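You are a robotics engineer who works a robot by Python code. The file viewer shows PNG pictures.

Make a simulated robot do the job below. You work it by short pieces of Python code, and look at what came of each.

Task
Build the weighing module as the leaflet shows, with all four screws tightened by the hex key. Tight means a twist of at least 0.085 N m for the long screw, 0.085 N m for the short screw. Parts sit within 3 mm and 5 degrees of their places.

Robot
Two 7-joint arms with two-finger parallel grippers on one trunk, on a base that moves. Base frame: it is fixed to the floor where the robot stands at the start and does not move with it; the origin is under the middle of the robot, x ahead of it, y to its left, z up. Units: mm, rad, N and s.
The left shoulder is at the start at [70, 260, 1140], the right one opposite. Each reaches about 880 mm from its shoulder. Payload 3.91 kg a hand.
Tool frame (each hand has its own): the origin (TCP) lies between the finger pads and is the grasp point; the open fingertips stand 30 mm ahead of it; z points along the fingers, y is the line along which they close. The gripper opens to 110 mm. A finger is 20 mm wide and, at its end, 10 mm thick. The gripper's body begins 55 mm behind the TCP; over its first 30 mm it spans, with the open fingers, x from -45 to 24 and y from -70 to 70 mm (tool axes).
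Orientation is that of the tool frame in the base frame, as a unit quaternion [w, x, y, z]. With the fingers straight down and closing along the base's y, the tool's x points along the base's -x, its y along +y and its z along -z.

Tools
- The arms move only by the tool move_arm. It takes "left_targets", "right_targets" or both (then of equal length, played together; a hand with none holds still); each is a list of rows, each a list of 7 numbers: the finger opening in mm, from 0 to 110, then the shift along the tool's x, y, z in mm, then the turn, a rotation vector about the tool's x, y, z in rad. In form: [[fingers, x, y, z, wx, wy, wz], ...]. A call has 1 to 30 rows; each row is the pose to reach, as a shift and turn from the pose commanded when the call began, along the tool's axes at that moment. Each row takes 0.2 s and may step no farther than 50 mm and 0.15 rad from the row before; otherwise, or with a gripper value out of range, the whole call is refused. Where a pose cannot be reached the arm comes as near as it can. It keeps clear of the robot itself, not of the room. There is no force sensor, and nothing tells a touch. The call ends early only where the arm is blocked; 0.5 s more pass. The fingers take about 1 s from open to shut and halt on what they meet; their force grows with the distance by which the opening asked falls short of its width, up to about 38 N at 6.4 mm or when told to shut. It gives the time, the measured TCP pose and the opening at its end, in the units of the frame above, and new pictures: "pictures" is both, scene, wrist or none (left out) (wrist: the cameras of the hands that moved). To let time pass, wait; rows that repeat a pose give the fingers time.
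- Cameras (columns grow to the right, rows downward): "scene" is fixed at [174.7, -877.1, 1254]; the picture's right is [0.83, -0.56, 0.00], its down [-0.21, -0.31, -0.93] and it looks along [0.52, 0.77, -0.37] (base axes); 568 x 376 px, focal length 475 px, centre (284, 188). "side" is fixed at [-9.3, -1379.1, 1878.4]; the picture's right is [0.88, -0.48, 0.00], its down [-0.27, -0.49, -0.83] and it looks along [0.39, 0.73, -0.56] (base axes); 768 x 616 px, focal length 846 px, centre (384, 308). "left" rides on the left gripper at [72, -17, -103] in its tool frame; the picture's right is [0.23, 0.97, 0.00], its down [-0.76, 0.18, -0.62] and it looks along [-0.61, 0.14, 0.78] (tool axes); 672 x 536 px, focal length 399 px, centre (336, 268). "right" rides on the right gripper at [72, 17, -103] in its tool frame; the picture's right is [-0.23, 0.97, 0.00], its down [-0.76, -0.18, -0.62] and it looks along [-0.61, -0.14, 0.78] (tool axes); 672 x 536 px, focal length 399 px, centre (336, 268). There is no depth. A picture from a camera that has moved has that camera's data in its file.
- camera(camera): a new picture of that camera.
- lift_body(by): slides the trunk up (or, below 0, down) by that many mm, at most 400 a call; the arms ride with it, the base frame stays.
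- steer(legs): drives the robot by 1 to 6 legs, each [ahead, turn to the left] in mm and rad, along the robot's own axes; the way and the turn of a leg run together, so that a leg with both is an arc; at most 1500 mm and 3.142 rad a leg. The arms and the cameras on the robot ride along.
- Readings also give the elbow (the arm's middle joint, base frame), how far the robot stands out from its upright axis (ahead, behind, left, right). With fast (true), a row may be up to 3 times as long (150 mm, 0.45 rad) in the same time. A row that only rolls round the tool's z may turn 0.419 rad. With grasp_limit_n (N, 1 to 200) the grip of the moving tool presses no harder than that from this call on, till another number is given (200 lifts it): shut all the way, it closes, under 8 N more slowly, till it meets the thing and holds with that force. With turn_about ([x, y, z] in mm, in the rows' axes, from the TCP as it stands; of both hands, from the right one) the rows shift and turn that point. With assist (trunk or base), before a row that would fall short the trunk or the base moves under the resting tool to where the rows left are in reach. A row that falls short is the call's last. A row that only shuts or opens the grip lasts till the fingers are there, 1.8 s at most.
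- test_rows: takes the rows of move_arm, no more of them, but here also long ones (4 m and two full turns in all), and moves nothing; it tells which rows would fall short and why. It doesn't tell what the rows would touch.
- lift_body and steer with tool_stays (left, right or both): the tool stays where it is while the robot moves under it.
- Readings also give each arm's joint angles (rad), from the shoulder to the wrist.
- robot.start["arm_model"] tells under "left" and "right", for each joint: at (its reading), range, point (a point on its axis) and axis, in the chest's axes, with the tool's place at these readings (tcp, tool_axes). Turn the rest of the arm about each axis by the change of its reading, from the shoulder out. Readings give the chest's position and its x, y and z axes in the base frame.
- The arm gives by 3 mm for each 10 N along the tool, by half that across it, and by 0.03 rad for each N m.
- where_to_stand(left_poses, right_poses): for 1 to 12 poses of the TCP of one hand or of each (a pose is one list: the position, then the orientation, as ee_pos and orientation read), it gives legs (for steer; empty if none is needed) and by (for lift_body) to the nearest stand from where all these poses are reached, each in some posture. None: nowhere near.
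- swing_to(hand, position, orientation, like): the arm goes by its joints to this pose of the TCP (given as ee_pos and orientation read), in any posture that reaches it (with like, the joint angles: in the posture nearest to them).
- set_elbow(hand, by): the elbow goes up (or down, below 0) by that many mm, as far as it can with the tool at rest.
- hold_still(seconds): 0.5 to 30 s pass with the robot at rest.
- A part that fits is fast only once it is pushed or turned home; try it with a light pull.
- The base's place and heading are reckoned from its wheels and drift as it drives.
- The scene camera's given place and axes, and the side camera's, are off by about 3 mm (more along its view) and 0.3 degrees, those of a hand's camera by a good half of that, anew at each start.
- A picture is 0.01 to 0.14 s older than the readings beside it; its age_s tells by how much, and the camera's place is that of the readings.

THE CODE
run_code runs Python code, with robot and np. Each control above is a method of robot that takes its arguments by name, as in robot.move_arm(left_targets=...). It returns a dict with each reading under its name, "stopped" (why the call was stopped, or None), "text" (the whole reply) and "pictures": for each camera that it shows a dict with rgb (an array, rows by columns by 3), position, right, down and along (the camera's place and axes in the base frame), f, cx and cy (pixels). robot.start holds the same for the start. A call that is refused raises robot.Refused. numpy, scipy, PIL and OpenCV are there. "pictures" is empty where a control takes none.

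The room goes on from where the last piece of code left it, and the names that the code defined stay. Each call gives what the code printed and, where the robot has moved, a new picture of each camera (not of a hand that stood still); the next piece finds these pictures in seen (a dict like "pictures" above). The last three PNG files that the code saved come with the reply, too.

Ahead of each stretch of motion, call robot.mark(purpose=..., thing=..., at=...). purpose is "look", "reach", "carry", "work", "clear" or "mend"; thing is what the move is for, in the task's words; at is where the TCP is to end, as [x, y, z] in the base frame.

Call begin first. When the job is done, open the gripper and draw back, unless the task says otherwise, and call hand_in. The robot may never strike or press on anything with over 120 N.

Request:
begin()

```text
The code runs in /workdir/runs/start0.
time: 0.0
left_ee_pos: [581.8, 117.3, 1070.0]
left_orientation: [-0.001, 0.0, 1.0, 0.001]
left_gripper_width: 110.1
left_joint angles: [2.119, 0.131, -1.948, 1.278, -1.459, 0.604, 2.646]
left_elbow: [398.3, 278.5, 1328.1]
right_ee_pos: [424.3, -349.9, 1118.1]
right_orientation: [0.001, 0.0, 1.0, 0.0]
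right_gripper_width: 110.0
right_joint angles: [-0.325, 2.538, 0.506, 2.07, -1.016, 0.744, 2.71]
right_elbow: [193.2, -464.6, 1437.4]
trunk travel left (down, up): [-650.0, 290.0]
robot x, y, heading: [-0.1, 1.7, -0.003]
stands out: [636.0, 284.0, 359.0, 542.0]
chest position: [-0.9, 0.6, 1140.8]
chest axes: [[1.0, 0.0, -0.0002], [0.0, 1.0, 0.0001], [0.0002, -0.0001, 1.0]]
at 0 s; pictures: scene, right, left, side
```

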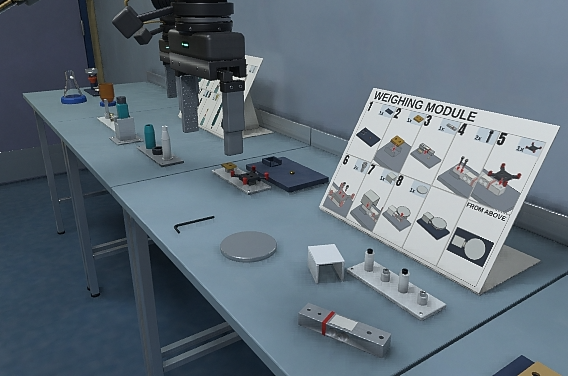

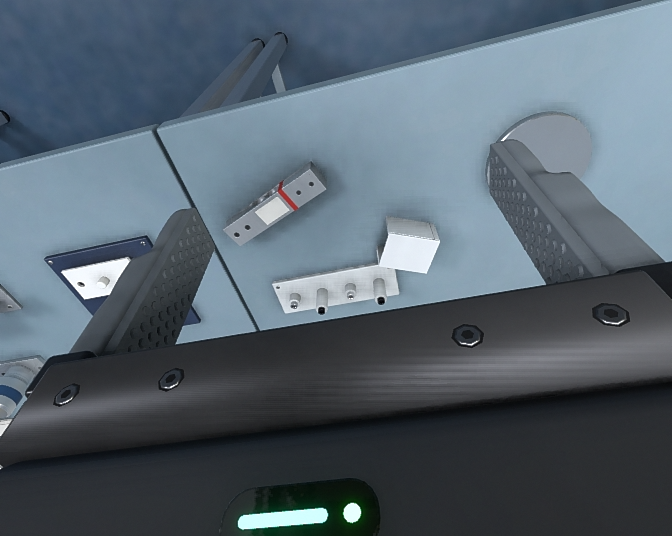

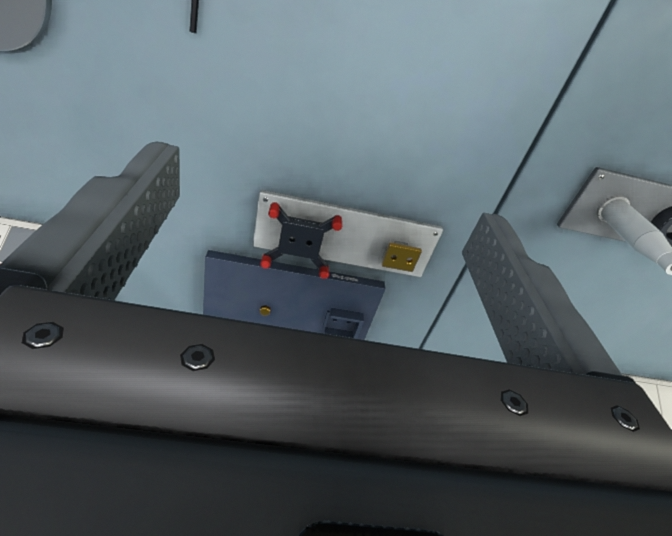

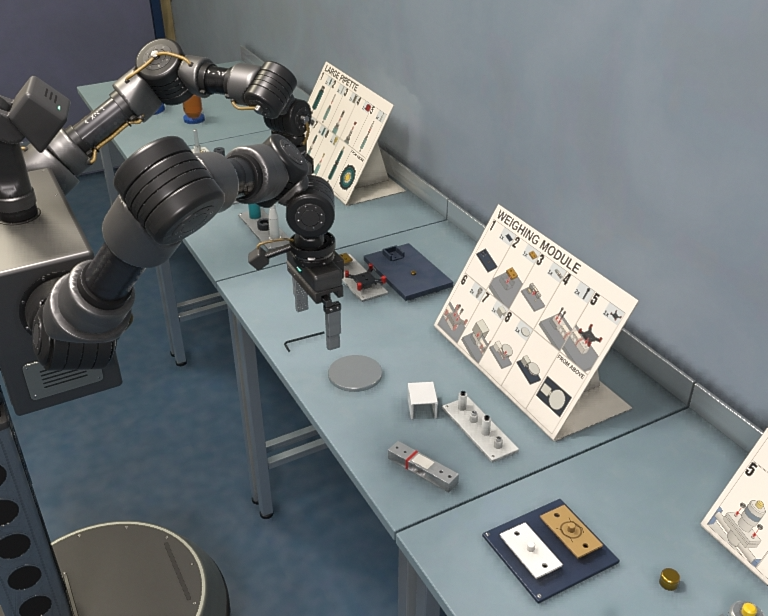

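```python
import cv2, json
from PIL import Image
S=robot.start
print(S.keys())
P0=S['pictures']
for k,v in P0.items():
    print(k,{a:(b if a!='rgb' else b.shape) for a,b in v.items()})
print(S['arm_model'])
def crop(p,x0,y0,x1,y1,s,name):
    im=p['rgb'] if isinstance(p,dict) else p
    c=im[y0:y1,x0:x1]
    c=cv2.resize(c,None,fx=s,fy=s,interpolation=cv2.INTER_CUBIC)
    Image.fromarray(c).save(name)
crop(P0['scene'],310,80,568,300,5,'a.png')
crop(P0['side'],425,195,650,445,5,'b.png')
```

```text
dict_keys(['stopped', 'text', 'time', 'left_ee_pos', 'left_orientation', 'left_gripper_width', 'left_joint angles', 'left_elbow', 'right_ee_pos', 'right_orientation', 'right_gripper_width', 'right_joint angles', 'right_elbow', 'trunk travel left (down, up)', 'robot x, y, heading', 'stands out', 'chest position', 'chest axes', 'pictures', 'arm_model'])
scene {'position': array([ 174.7, -877.1, 1254. ]), 'right': array([ 0.8279, -0.5609,  0.    ]), 'down': array([-0.2094, -0.3091, -0.9277]), 'along': array([ 0.5203,  0.768 , -0.3734]), 'f': 474.7, 'cx': 284.0, 'cy': 188.0, 'age_s': 0.044, 'rgb': (376, 568, 3)}
right {'position': array([ 350.5, -332.2, 1221.5]), 'right': array([ 2.277e-01,  9.738e-01, -3.000e-04]), 'down': array([ 0.7622, -0.178 ,  0.6224]), 'along': array([ 0.606 , -0.1419, -0.7826]), 'f': 399.4, 'cx': 336.0, 'cy': 268.0, 'age_s': 0.036, 'rgb': (536, 672, 3)}
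left {'position': array([ 510.2,  100.1, 1172.3]), 'right': array([-2.264e-01,  9.741e-01, -4.000e-04]), 'down': array([0.7611, 0.1772, 0.624 ]), 'along': array([ 0.6079,  0.141 , -0.7814]), 'f': 399.4, 'cx': 336.0, 'cy': 268.0, 'age_s': 0.04, 'rgb': (536, 672, 3)}
side {'position': array([   -9.3, -1379.1,  1878.4]), 'right': array([ 0.8797, -0.4755,  0.    ]), 'down': array([-0.2652, -0.4907, -0.83  ]), 'along': array([ 0.3946,  0.7301, -0.5578]), 'f': 846.2, 'cx': 384.0, 'cy': 308.0, 'age_s': 0.032, 'rgb': (616, 768, 3)}
{'left': {'at': [2.1197, 0.1309, -1.94814, 1.27793, -1.45997, 0.60371, 2.64662], 'range': [[-1.15192, 2.96706], [-0.40143, 2.56563], [-2.56563, 2.56563], [0.03491, 2.51327], [-1.46608, 1.46608], [-2.00713, 2.00713], [-3.00197, 3.00197]], 'point': [[69.8, 187.9, 0.1], [69.8, 260.3, 0.1], [165.8, 275.1, 58.8], [399.0, 281.1, 188.1], [543.9, 97.2, 184.6], [582.6, 118.1, 120.8], [582.6, 118.1, 65.8]], 'axis': [[0.0, -1.0, 0.0001], [-0.5219, 0.0001, 0.853], [-0.8457, -0.1306, -0.5174], [0.4441, 0.3652, -0.8182], [-0.7243, -0.3912, -0.5678], [-0.475, 0.88, -0.0003], [-0.0002, 0.0002, 1.0]], 'slides': [False, False, False, False, False, False, False], 'tcp': [582.6, 118.0, -69.2], 'tool_axes': [[-1.0, 0.0, -0.0002], [0.0, 1.0, -0.0002], [0.0002, -0.0002, -1.0]]}, 'right': {'at': [-0.32376, 2.53771, 0.50667, 2.06909, -1.01526, 0.74403, 2.71015], 'range': [[-1.15192, 2.96706], [-0.40143, 2.56563], [-2.56563, 2.56563], [0.03491, 2.51327], [-1.46608, 1.46608], [-2.00713, 2.00713], [-3.00197, 3.00197]], 'point': [[69.8, -187.7, 0.1], [69.8, -260.0, 0.1], [99.5, -324.5, 88.7], [197.3, -462.5, 294.9], [375.8, -327.6, 225.9], [423.5, -349.6, 168.9], [423.5, -349.6, 113.9]], 'axis': [[0.0, -1.0, 0.0001], [-0.9481, 0.0, 0.318], [0.2617, -0.5678, 0.7804], [-0.3021, 0.7198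, 0.625], [0.668, -0.3079, 0.6775], [0.4184, 0.9083, 0.0002], [0.0003, 0.0001, -1.0]], 'slides': [False, False, False, False, False, False, False], 'tcp': [423.6, -349.6, -21.1], 'tool_axes': [[-1.0, 0.0003, -0.0003], [0.0003, 1.0, 0.0001], [0.0003, 0.0001, -1.0]]}}
at 0 s; pictures: a.png, b.png
```

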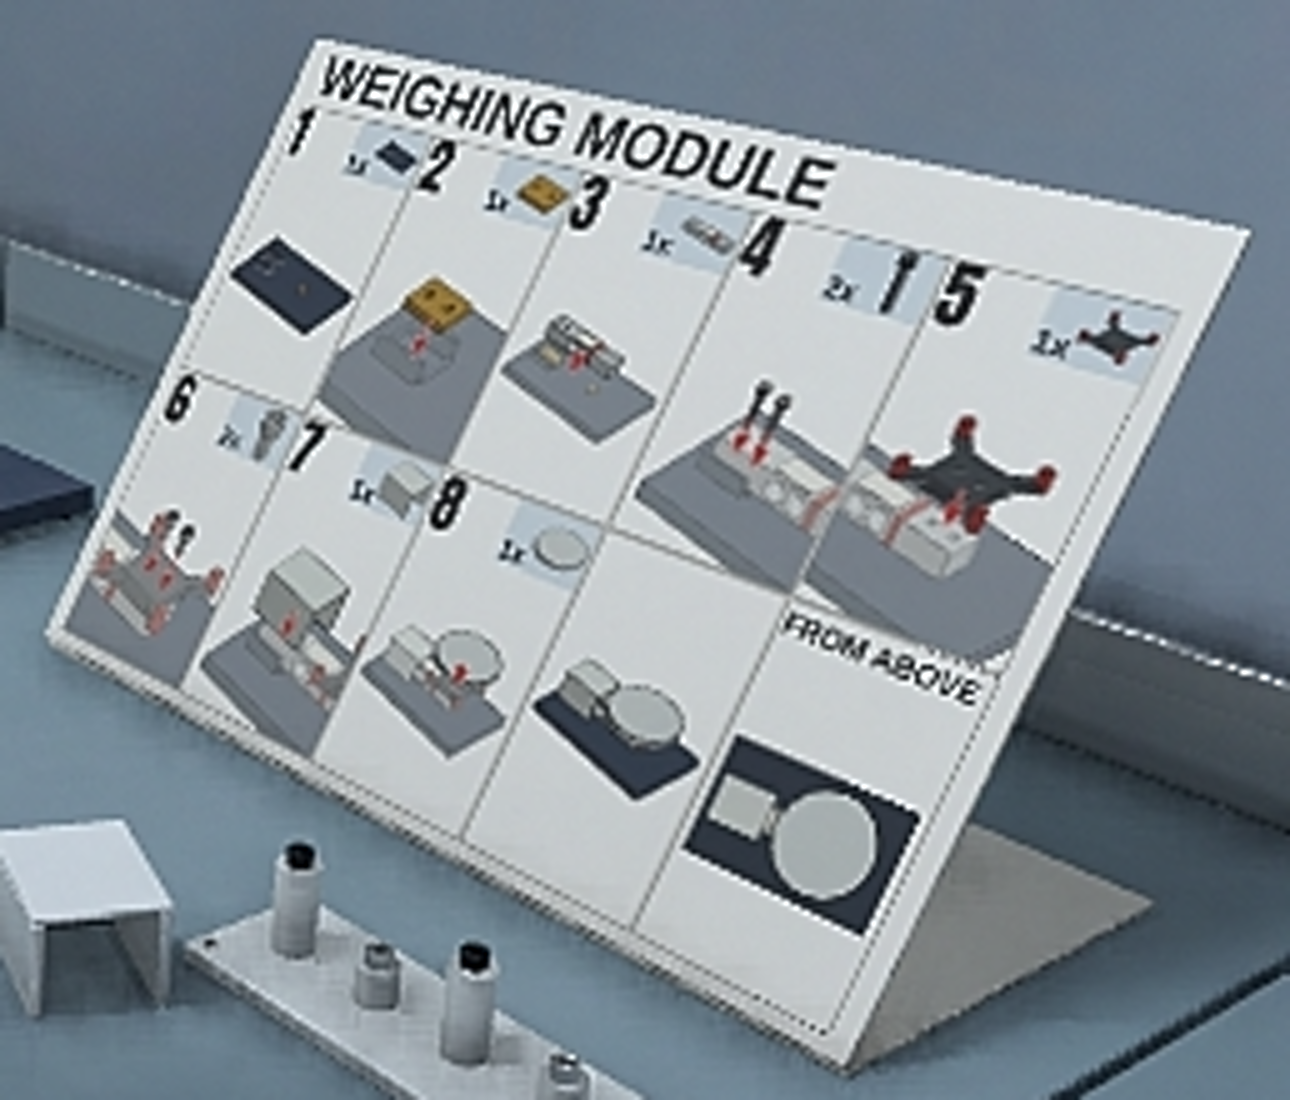

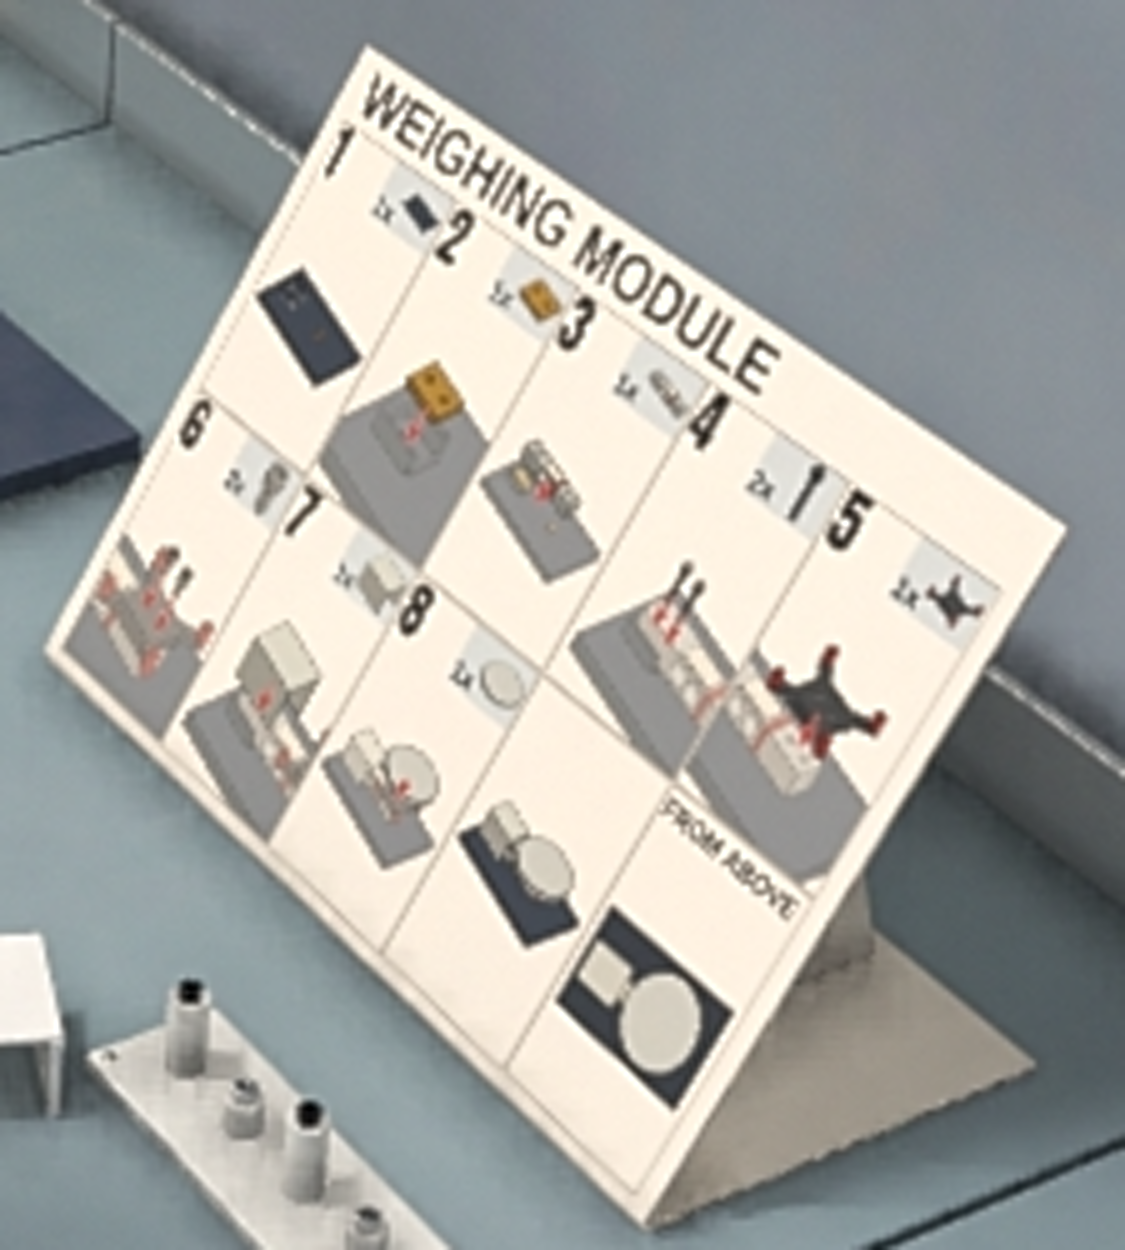

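```python
crop(P0['scene'],160,140,340,275,7,'a.png')
crop(P0['scene'],285,230,460,370,7,'b.png')
crop(P0['left'],190,180,460,350,5,'c.png')
```

```text
at 0 s; pictures: a.png, b.png, c.png
```

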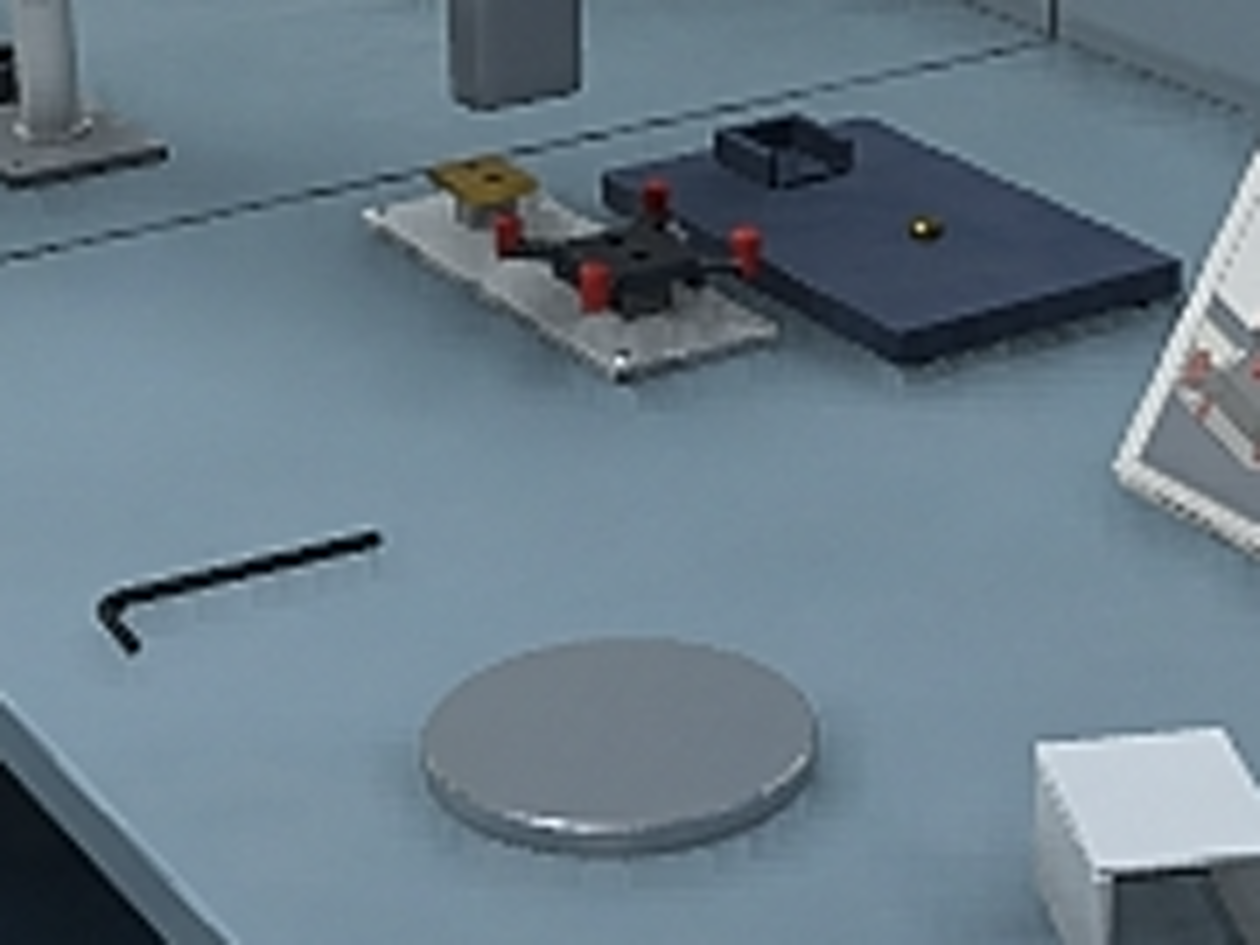

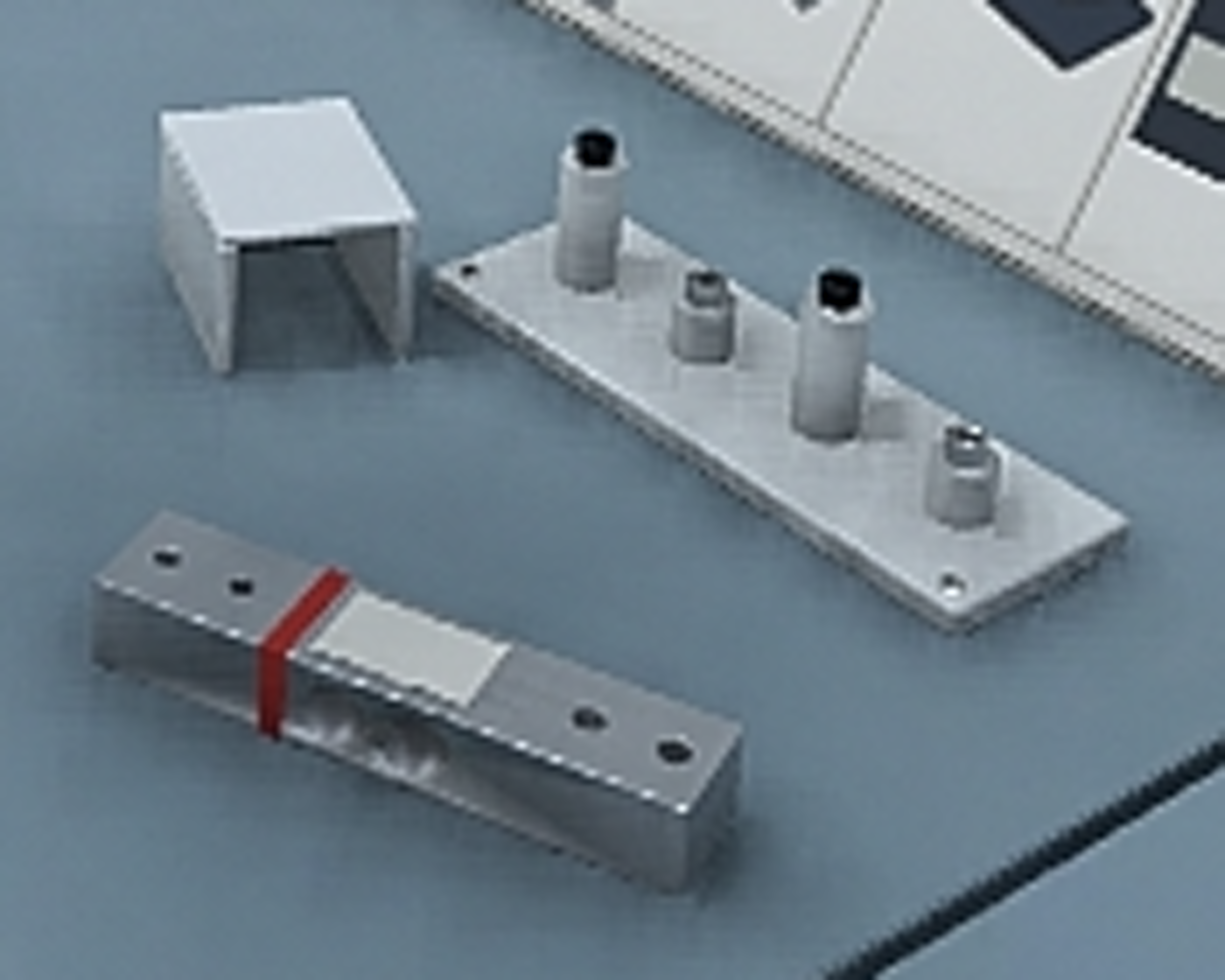

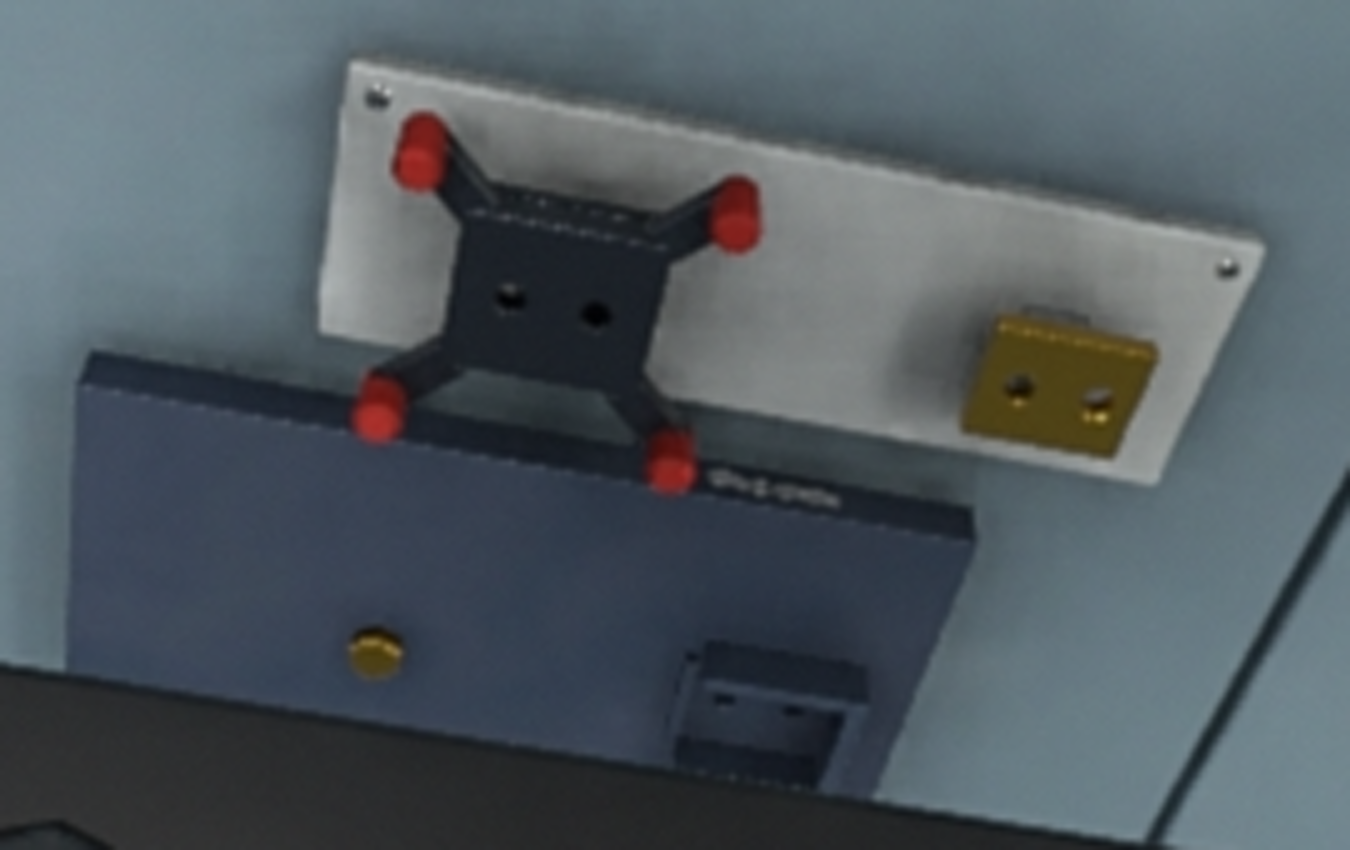

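```python
crop(P0['right'],210,150,460,330,5,'a.png')
crop(P0['side'],270,230,470,400,6,'b.png')
crop(P0['side'],375,365,535,505,8,'c.png')
```

```text
at 0 s; pictures: a.png, b.png, c.png
```

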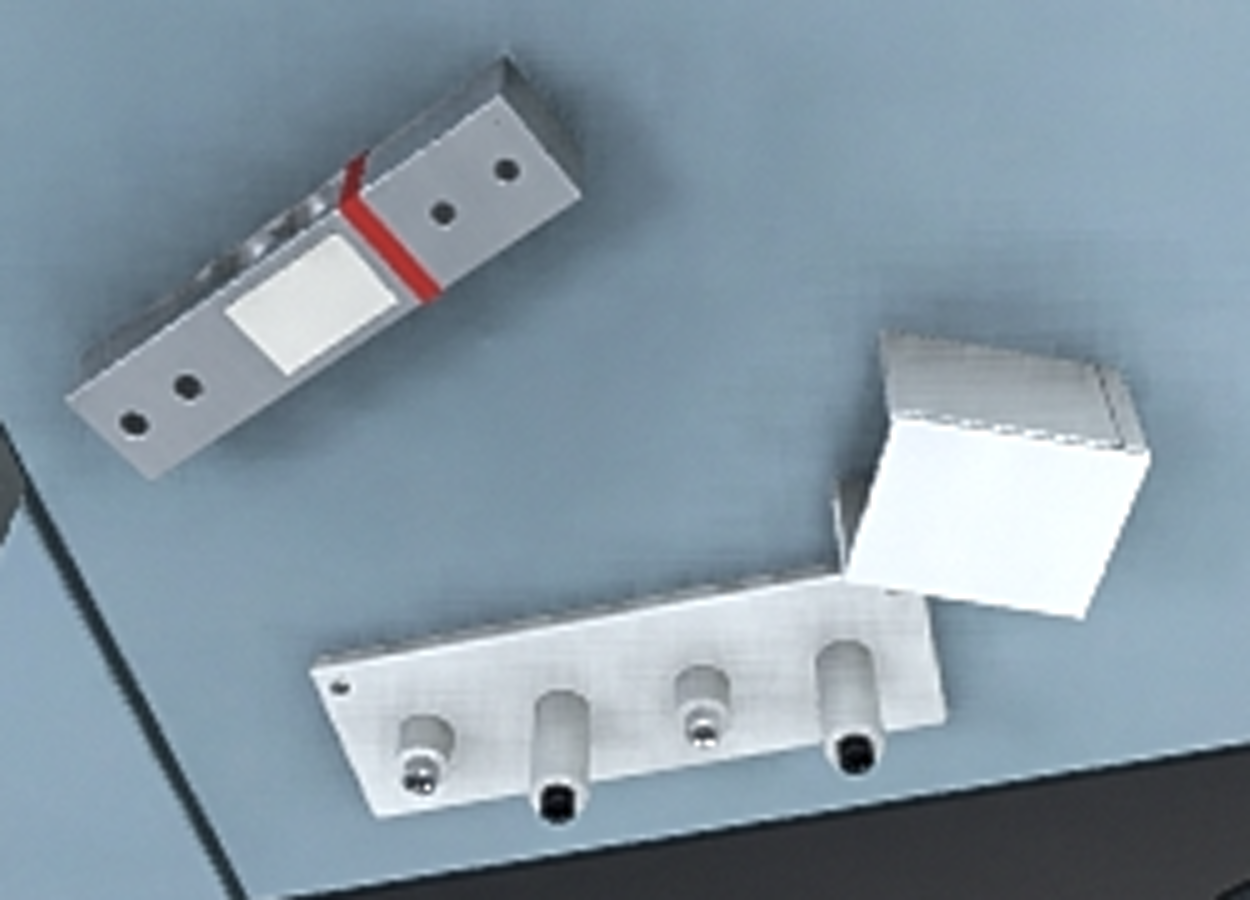

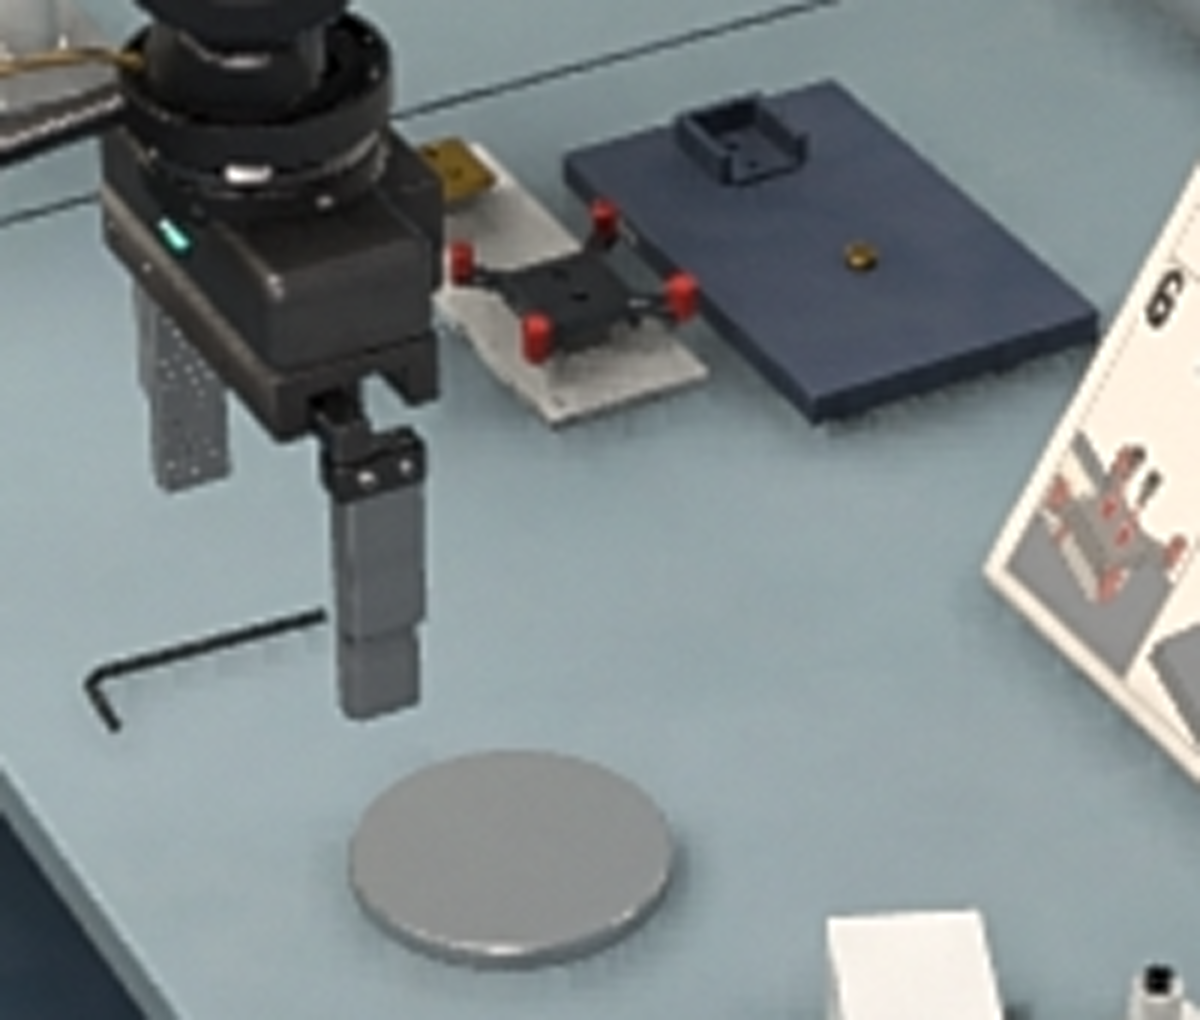

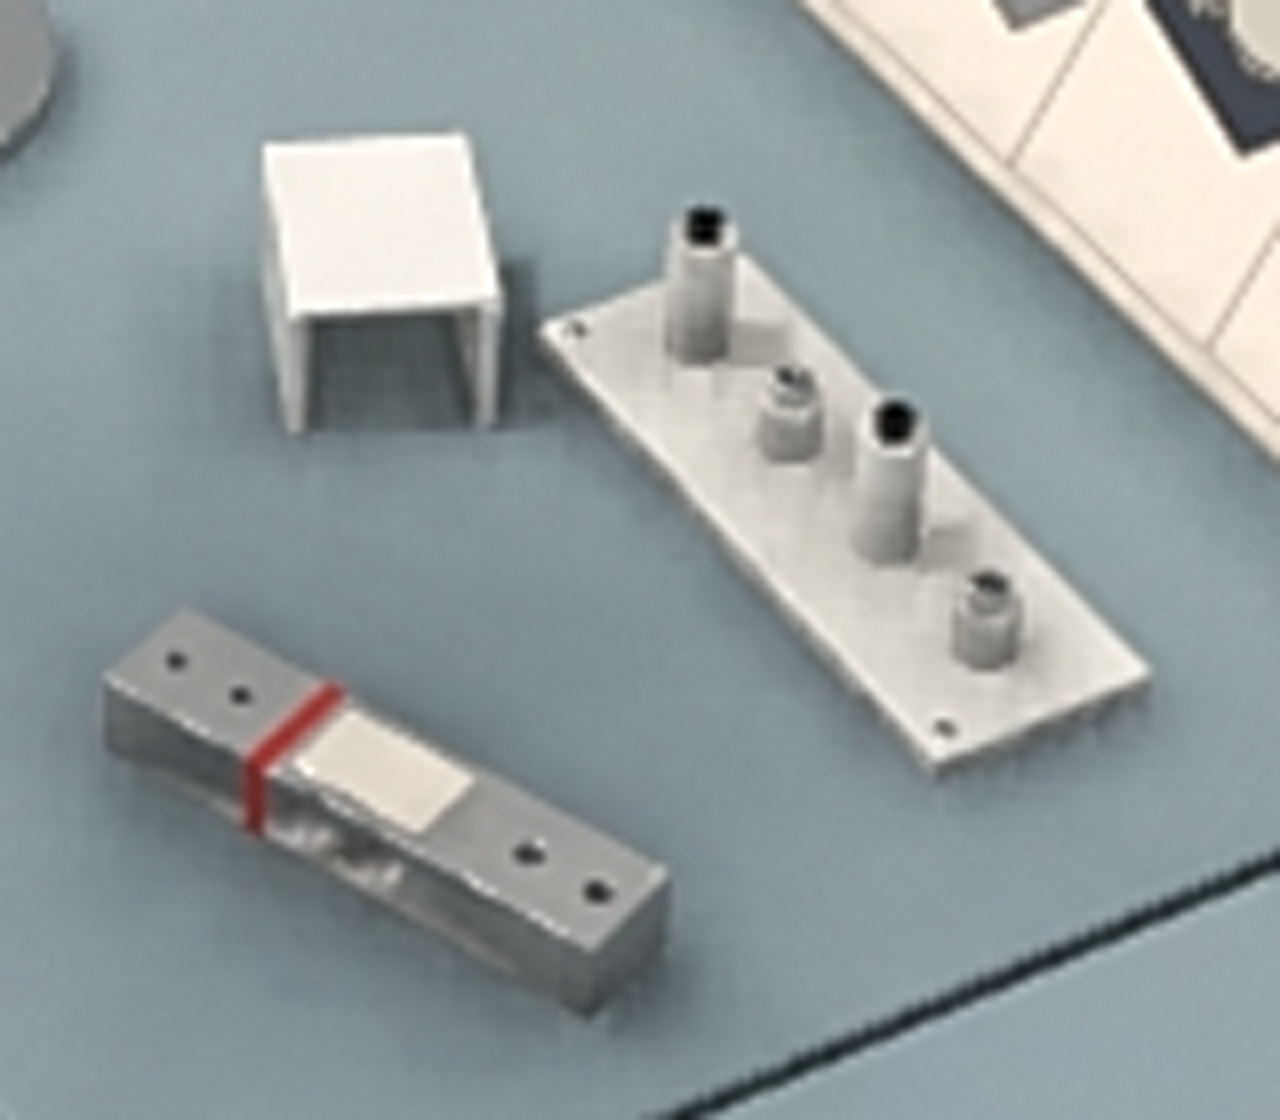

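```python
from scipy.spatial.transform import Rotation as Rot
from scipy.optimize import least_squares
np.set_printoptions(precision=2,suppress=True,linewidth=160)
def ray(p,u,v):
    d=np.array(p['along'])+np.array(p['right'])*(u-p['cx'])/p['f']+np.array(p['down'])*(v-p['cy'])/p['f']
    return np.array(p['position'],float),d/np.linalg.norm(d)
def proj(p,X):
    d=np.array(X,float)-np.array(p['position'])
    z=d@np.array(p['along'])
    return np.stack([p['cx']+p['f']*(d@np.array(p['right']))/z,p['cy']+p['f']*(d@np.array(p['down']))/z],-1)
def onz(p,u,v,z):
    o,d=ray(p,u,v); return o+d*(z-o[2])/d[2]
def tri(obs):
    A=np.zeros((3,3));b=np.zeros(3)
    for p,u,v in obs:
        o,d=ray(p,u,v);M=np.eye(3)-np.outer(d,d);A+=M;b+=M@o
    X=np.linalg.solve(A,b)
    r=least_squares(lambda X:np.concatenate([proj(p,X)-[u,v] for p,u,v in obs]),X)
    return r.x,r.fun
def Z(p,x0,y0,s): return lambda a,b:(p,x0+a/s,y0+b/s)
scA=Z(P0['scene'],160,140,7);scB=Z(P0['scene'],285,230,7);lf=Z(P0['left'],190,180,5)
rt=Z(P0['right'],210,150,5);sdB=Z(P0['side'],270,230,6);sdC=Z(P0['side'],375,365,8)
F={
'cell h1(red end outer)':[scB(166,557),rt(506,170),sdC(176,660)],
'cell h2':[scB(241,586),rt(442,212),sdC(240,695)],
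'cell h3':[scB(589,718),rt(187,386),sdC(529,853)],
'cell h4':[scB(674,751),rt(133,423),sdC(597,890)],
'cell c1':[scB(93,580),rt(501,94),sdC(104,678)],
'cell c2':[scB(166,510),rt(581,195),sdC(187,606)],
'cell c3':[scB(744,725),rt(152,480),sdC(670,873)],
'cell c4':[scB(684,812),rt(66,401),sdC(592,951)],
'cell c1 low':[scB(93,662),rt(506,55),sdC(106,752)],
'long1':[scB(595,140),rt(855,757),sdC(705,218)],
'short1':[scB(706,279),rt(704,735),sdC(793,376)],
'long2':[scB(840,281),rt(557,806),sdC(896,412)],
'short2':[scB(965,434),rt(421,781),sdC(989,583)],
'cover1':[scB(161,114),rt(1149,455),sdC(263,147)],
'cover2':[scB(347,98),rt(1084,618),sdC(463,134)],
'cover3':[scB(416,215),rt(845,580),sdC(501,293)],
'cover4':[scB(223,240),rt(894,417),sdC(294,309)],
'cover4low':[scB(224,374),rt(882,332),sdC(292,433)],
'rack hole':[scB(951,583),rt(339,687),sdC(945,727)],
'rack c':[scB(1130,521),rt(378,818),sdC(1153,673)],
'stop':[scA(926,224),lf(376,658),sdB(861,253)],
'base c1':[scA(903,335),lf(80,383),sdB(815,399)],
'base c2':[scA(603,175),lf(975,541),sdB(564,158)],
'base c3':[scA(868,118),sdB(832,80)],
'base c4':[scA(1182,262),sdB(1100,316)],
'base c1low':[scA(903,365),lf(92,352),sdB(815,423)],
'sp1':[scA(595,268),lf(418,168),sdB(537,322)],
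'sp2':[scA(507,218),lf(736,230),sdB(461,248)],
'sp3':[scA(656,186),lf(671,472),sdB(604,208)],
'sp4':[scA(746,233),lf(377,421),sdB(682,281)],
'sph1':[scA(638,254),lf(510,298),sdB(580,296)],
'spacer h1':[scA(492,178),lf(1018,387),sdB(458,173)],
'spacer c1':[scA(478,201),lf(998,326)],
'spacer c2':[scA(540,186),lf(962,430),sdB(497,181)],
'spacer c3':[scA(490,155),lf(1113,458),sdB(458,138)],
'spacer c4':[scA(428,170),lf(1158,353)],
'keytip':[scA(381,539),(P0['left'],193.5,32),sdB(325,614)],
'keyshort':[scA(135,652),sdB(116,728)],
'keybend':[scA(103,607),sdB(89,683)],
'pocket h1':[lf(723,698),sdB(752,163)],
'pocket h2':[lf(795,709),sdB(735,147)],
}
T={}
for k,o in F.items():
    X,r=tri(o);T[k]=X;print(k,X,r)
```

```text
cell h1(red end outer) [ 541.18 -404.61  818.93] [ 0.74 -1.68  0.36  0.35 -1.37  2.6 ]
cell h2 [ 548.16 -421.38  818.77] [ 0.55 -1.67  0.38  0.53 -1.39  2.76]
cell h3 [ 579.27 -493.99  818.39] [ 0.25 -1.62  0.41  0.84 -1.34  2.99]
cell h4 [ 586.35 -510.59  818.31] [ 0.22 -1.68  0.42  0.85 -1.3   3.1 ]
cell c1 [ 524.26 -401.15  817.86] [ 0.71 -1.69  0.36  0.49 -1.57  2.73]
cell c2 [ 551.68 -390.13  818.17] [ 0.52 -1.6   0.41  0.71 -1.56  2.84]
cell c3 [ 603.74 -512.69  817.72] [ 0.2  -1.41  0.42  0.89 -1.27  2.78]
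cell c4 [ 576.59 -524.03  817.47] [ 0.67 -1.79  0.4   0.39 -1.38  2.81]
cell c1 low [ 524.74 -401.3   796.05] [ 0.86 -1.49  0.32  0.37 -1.56  2.32]
long1 [ 711.56 -355.92  844.05] [ 0.73 -1.11  0.71  0.94 -1.46  2.7 ]
short1 [ 712.36 -395.51  824.49] [ 0.71 -1.56  0.66  0.63 -1.21  2.77]
long2 [ 712.12 -435.71  843.78] [ 0.39 -1.21  0.76  1.28 -1.46  3.1 ]
short2 [ 712.55 -475.24  823.99] [ 0.49 -1.28  0.66  0.96 -1.34  2.72]
cover1 [ 637.45 -274.32  837.07] [ 0.86 -1.08  0.49  0.59 -1.4   2.24]
cover2 [ 683.54 -293.4   836.79] [ 0.72 -1.32  0.53  0.41 -0.97  2.31]
cover3 [ 658.75 -349.4   837.  ] [ 0.75 -1.24  0.64  0.94 -1.65  2.81]
cover4 [ 613.74 -330.71  836.45] [ 0.81 -1.57  0.53  0.55 -1.4   2.75]
cover4low [ 615.12 -329.88  797.2 ] [ 0.4  -1.41  0.44  0.63 -1.1   2.51]
rack hole [ 689.6  -493.7   805.06] [ 0.51 -1.63  0.61  0.79 -1.29  2.93]
rack c [ 743.11 -499.51  802.9 ] [ 0.47 -1.4   0.65  0.82 -1.16  2.66]
stop [864.51  94.45 826.2 ] [ 1.53 -1.97  0.32 -0.21 -0.83  1.49]
base c1 [801.63  20.33 819.07] [ 1.31 -1.95  0.27 -0.12 -0.84  1.64]
base c2 [800.48 227.   819.76] [ 1.89 -1.69  0.34 -0.28 -0.86  1.21]
base c3 [951.45 266.75 799.77] [ 0.49  0.15 -0.4  -0.14]
base c4 [950.85  50.13 800.18] [ 0.38  0.19 -0.32 -0.19]
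base c1low [801.5   20.16 807.79] [ 1.29 -1.99  0.26 -0.04 -0.92  1.81]
sp1 [716.03  86.83 841.76] [ 1.66 -1.94  0.23  0.02 -1.3   1.9 ]
sp2 [715.32 149.15 842.23] [ 1.88 -1.93  0.31 -0.2  -0.98  1.59]
sp3 [778.47 149.63 841.92] [ 1.56 -1.81  0.28 -0.06 -0.98  1.64]
sp4 [778.9   86.56 842.02] [ 1.6  -1.86  0.25  0.01 -1.2   1.78]
sph1 [747.05 108.99 833.65] [ 1.82 -1.87  0.32 -0.32 -0.83  1.29]
spacer h1 [747.07 218.6  831.3 ] [ 2.22 -1.73  0.32 -0.16 -1.29  1.47]
spacer c1 [736.18 211.43 824.78] [ 2.03 -1.29  0.41 -0.84]
spacer c2 [763.34 211.61 827.49] [ 1.88 -1.95  0.4  -0.49 -0.45  1.16]
spacer c3 [760.98 245.25 830.89] [ 2.36 -1.79  0.38 -0.38 -0.99  1.19]
spacer c4 [732.73 245.54 828.48] [ 2.16 -1.3   0.43 -0.86]
keytip [586.55   0.61 803.87] [ 1.57 -2.02  0.27 -0.22 -0.76  1.77]
keyshort [506.69  14.44 776.12] [ 1.51 -0.12 -1.53  0.11]
keybend [504.85  33.83 784.31] [ 1.53 -0.15 -1.54  0.14]
pocket h1 [862.66 180.03 824.22] [-0.04  0.75 -0.83  1.24]
pocket h2 [865.48 199.33 821.14] [-0.04  0.73 -0.8   1.2 ]
at 0 s; pictures: none, as the robot has not moved
```

```python
def adj(p,d):
    q=dict(p);R=np.array([p['right'],p['down'],p['along']],float).T
    u,_,vt=np.linalg.svd(R);R=u@vt
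    q['position']=np.array(p['position'])+R@d[:3]
    R2=R@Rot.from_rotvec(d[3:6]).as_matrix()
    q['right'],q['down'],q['along']=R2.T
    return q
names=['scene','side','left','right']
idn={id(P0[n]):n for n in names}
keys=[k for k in F if k not in('spacer c1','spacer c2','spacer c4','spacer c3','keybend','keyshort','pocket h1','pocket h2')]
def res(x):
    C={n:adj(P0[n],x[6*i:6*i+6]) for i,n in enumerate(names)}
    r=[]
    for j,k in enumerate(keys):
        X=x[24+3*j:27+3*j]
        for p,u,v in F[k]: r+=list((proj(C[idn[id(p)]],X)-[u,v])/0.25)
    for i,n in enumerate(names):
        s=1 if i<2 else 0.55
        r+=list(x[6*i:6*i+3]/(np.array([3,3,5])*s))+list(x[6*i+3:6*i+6]/(np.radians(0.3)*s))
    return np.array(r)
x0=np.concatenate([np.zeros(24)]+[T[k] for k in keys])
r=least_squares(res,x0,x_scale='jac')
print(r.cost,len(r.fun))
D0={n:r.x[6*i:6*i+6] for i,n in enumerate(names)}
for n in names: print(n,D0[n][:3],np.degrees(D0[n][3:]))
C0={n:adj(P0[n],D0[n]) for n in names}
for k in F:
    X,e=tri([(C0[idn[id(p)]],u,v) for p,u,v in F[k]]);T[k]=X;print(k,X,e)
crop(P0['side'],0,200,460,616,3,'a.png')
crop(P0['scene'],0,130,330,376,4,'b.png')
```

```text
35.08064628825895 218
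scene [-1.15 -0.57  2.6 ] [0.13 0.25 0.02]
side [ 0.36  2.4  -0.21] [-0.08 -0.07  0.09]
left [ 0.33 -0.35  0.91] [ 0.12  0.01 -0.07]
right [-0.26  0.96 -1.47] [-0.09 -0.04 -0.04]
cell h1(red end outer) [ 541.29 -405.73  819.97] [ 0.1  -0.05 -0.01 -0.16  0.1  -0.1 ]
cell h2 [ 548.2  -422.52  819.89] [-0.04 -0.04 -0.   -0.02  0.07  0.03]
cell h3 [ 578.98 -495.13  819.83] [-0.14  0.    0.    0.12  0.02  0.12]
cell h4 [ 585.98 -511.72  819.81] [-0.12 -0.07  0.01  0.1   0.03  0.19]
cell c1 [ 524.41 -402.25  818.88] [ 0.04 -0.01  0.01  0.02 -0.08  0.04]
cell c2 [ 551.81 -391.25  819.16] [-0.14  0.01  0.02  0.19 -0.09  0.17]
cell c3 [ 603.31 -513.84  819.24] [-0.13  0.17 -0.02  0.11  0.05 -0.13]
cell c4 [ 576.21 -525.11  819.02] [ 0.37 -0.15  0.01 -0.36 -0.05 -0.14]
cell c1 low [ 524.87 -402.41  797.13] [ 0.17  0.23 -0.02 -0.08 -0.07 -0.38]
long1 [ 711.27 -357.25  845.24] [ 0.03  0.12  0.03  0.14 -0.15  0.03]
short1 [ 711.92 -396.9   825.79] [ 0.08 -0.25  0.   -0.2   0.09  0.09]
long2 [ 711.56 -437.09  845.15] [-0.14  0.09  0.09  0.4  -0.19  0.36]
short2 [ 711.83 -476.61  825.48] [ 0.05  0.09  0.01  0.05 -0.09 -0.05]
cover1 [ 637.71 -275.33  837.83] [-0.01  0.24 -0.05 -0.01  0.   -0.33]
cover2 [ 683.55 -294.58  837.76] [-0.12 -0.07 -0.1  -0.28  0.38 -0.29]
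cover3 [ 658.7  -350.62  838.03] [ 0.04  0.09  0.06  0.23 -0.27  0.17]
cover4 [ 613.92 -331.81  837.3 ] [ 0.05 -0.17  0.02 -0.06  0.02  0.15]
cover4low [ 615.23 -331.04  798.11] [-0.38  0.08 -0.05  0.05  0.34 -0.07]
rack hole [ 688.91 -495.02  806.6 ] [ 0.1  -0.17  0.02 -0.09 -0.03  0.13]
rack c [ 742.16 -500.93  804.52] [ 0.05 -0.   -0.03 -0.12  0.05 -0.12]
stop [864.82  94.52 824.17] [-0.02 -0.08  0.02 -0.11  0.15 -0.1 ]
base c1 [801.89  20.27 817.22] [-0.18 -0.02 -0.   -0.02  0.18  0.  ]
base c2 [800.53 227.17 817.84] [ 0.15  0.12  0.   -0.12  0.01 -0.31]
base c3 [927.07 225.93 819.67] [-0.26 -0.08  0.22  0.08]
base c4 [925.97  15.39 820.01] [ 0.12  0.06 -0.1  -0.06]
base c1low [801.73  20.09 805.96] [-0.21 -0.07 -0.01  0.06  0.1   0.17]
sp1 [716.17  86.87 840.  ] [ 0.02 -0.05 -0.03  0.16 -0.32  0.31]
sp2 [715.38 149.26 840.46] [ 0.16 -0.09  0.02 -0.04 -0.06  0.03]
sp3 [778.65 149.78 840.  ] [-0.09  0.05 -0.02  0.08 -0.04  0.09]
sp4 [779.15  86.62 840.13] [ 0.02  0.03 -0.02  0.13 -0.21  0.19]
sph1 [747.21 109.06 831.82] [ 0.18  0.    0.04 -0.18  0.13 -0.29]
spacer h1 [747.06 218.76 829.5 ] [ 0.44  0.07 -0.01  0.01 -0.42 -0.06]
spacer c1 [735.65 211.11 824.96] [ 0.13 -0.08  0.03 -0.05]
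spacer c2 [763.37 211.77 825.64] [ 0.13 -0.14  0.08 -0.32  0.43 -0.37]
spacer c3 [760.94 245.42 829.07] [ 0.56 -0.    0.05 -0.21 -0.15 -0.33]
spacer c4 [732.05 245.03 828.8 ] [ 0.21 -0.13  0.04 -0.08]
keytip [586.43   0.43 802.63] [-0.17 -0.08  0.02 -0.02  0.24  0.06]
keyshort [494.78 -20.13 797.58] [-0.06  0.    0.06 -0.  ]
keybend [493.72   0.57 804.29] [-0.08  0.01  0.08 -0.01]
pocket h1 [862.68 180.62 820.85] [-0.    0.07 -0.07  0.11]
pocket h2 [865.49 199.98 817.73] [-0.    0.05 -0.05  0.08]
at 0 s; pictures: a.png, b.png
```

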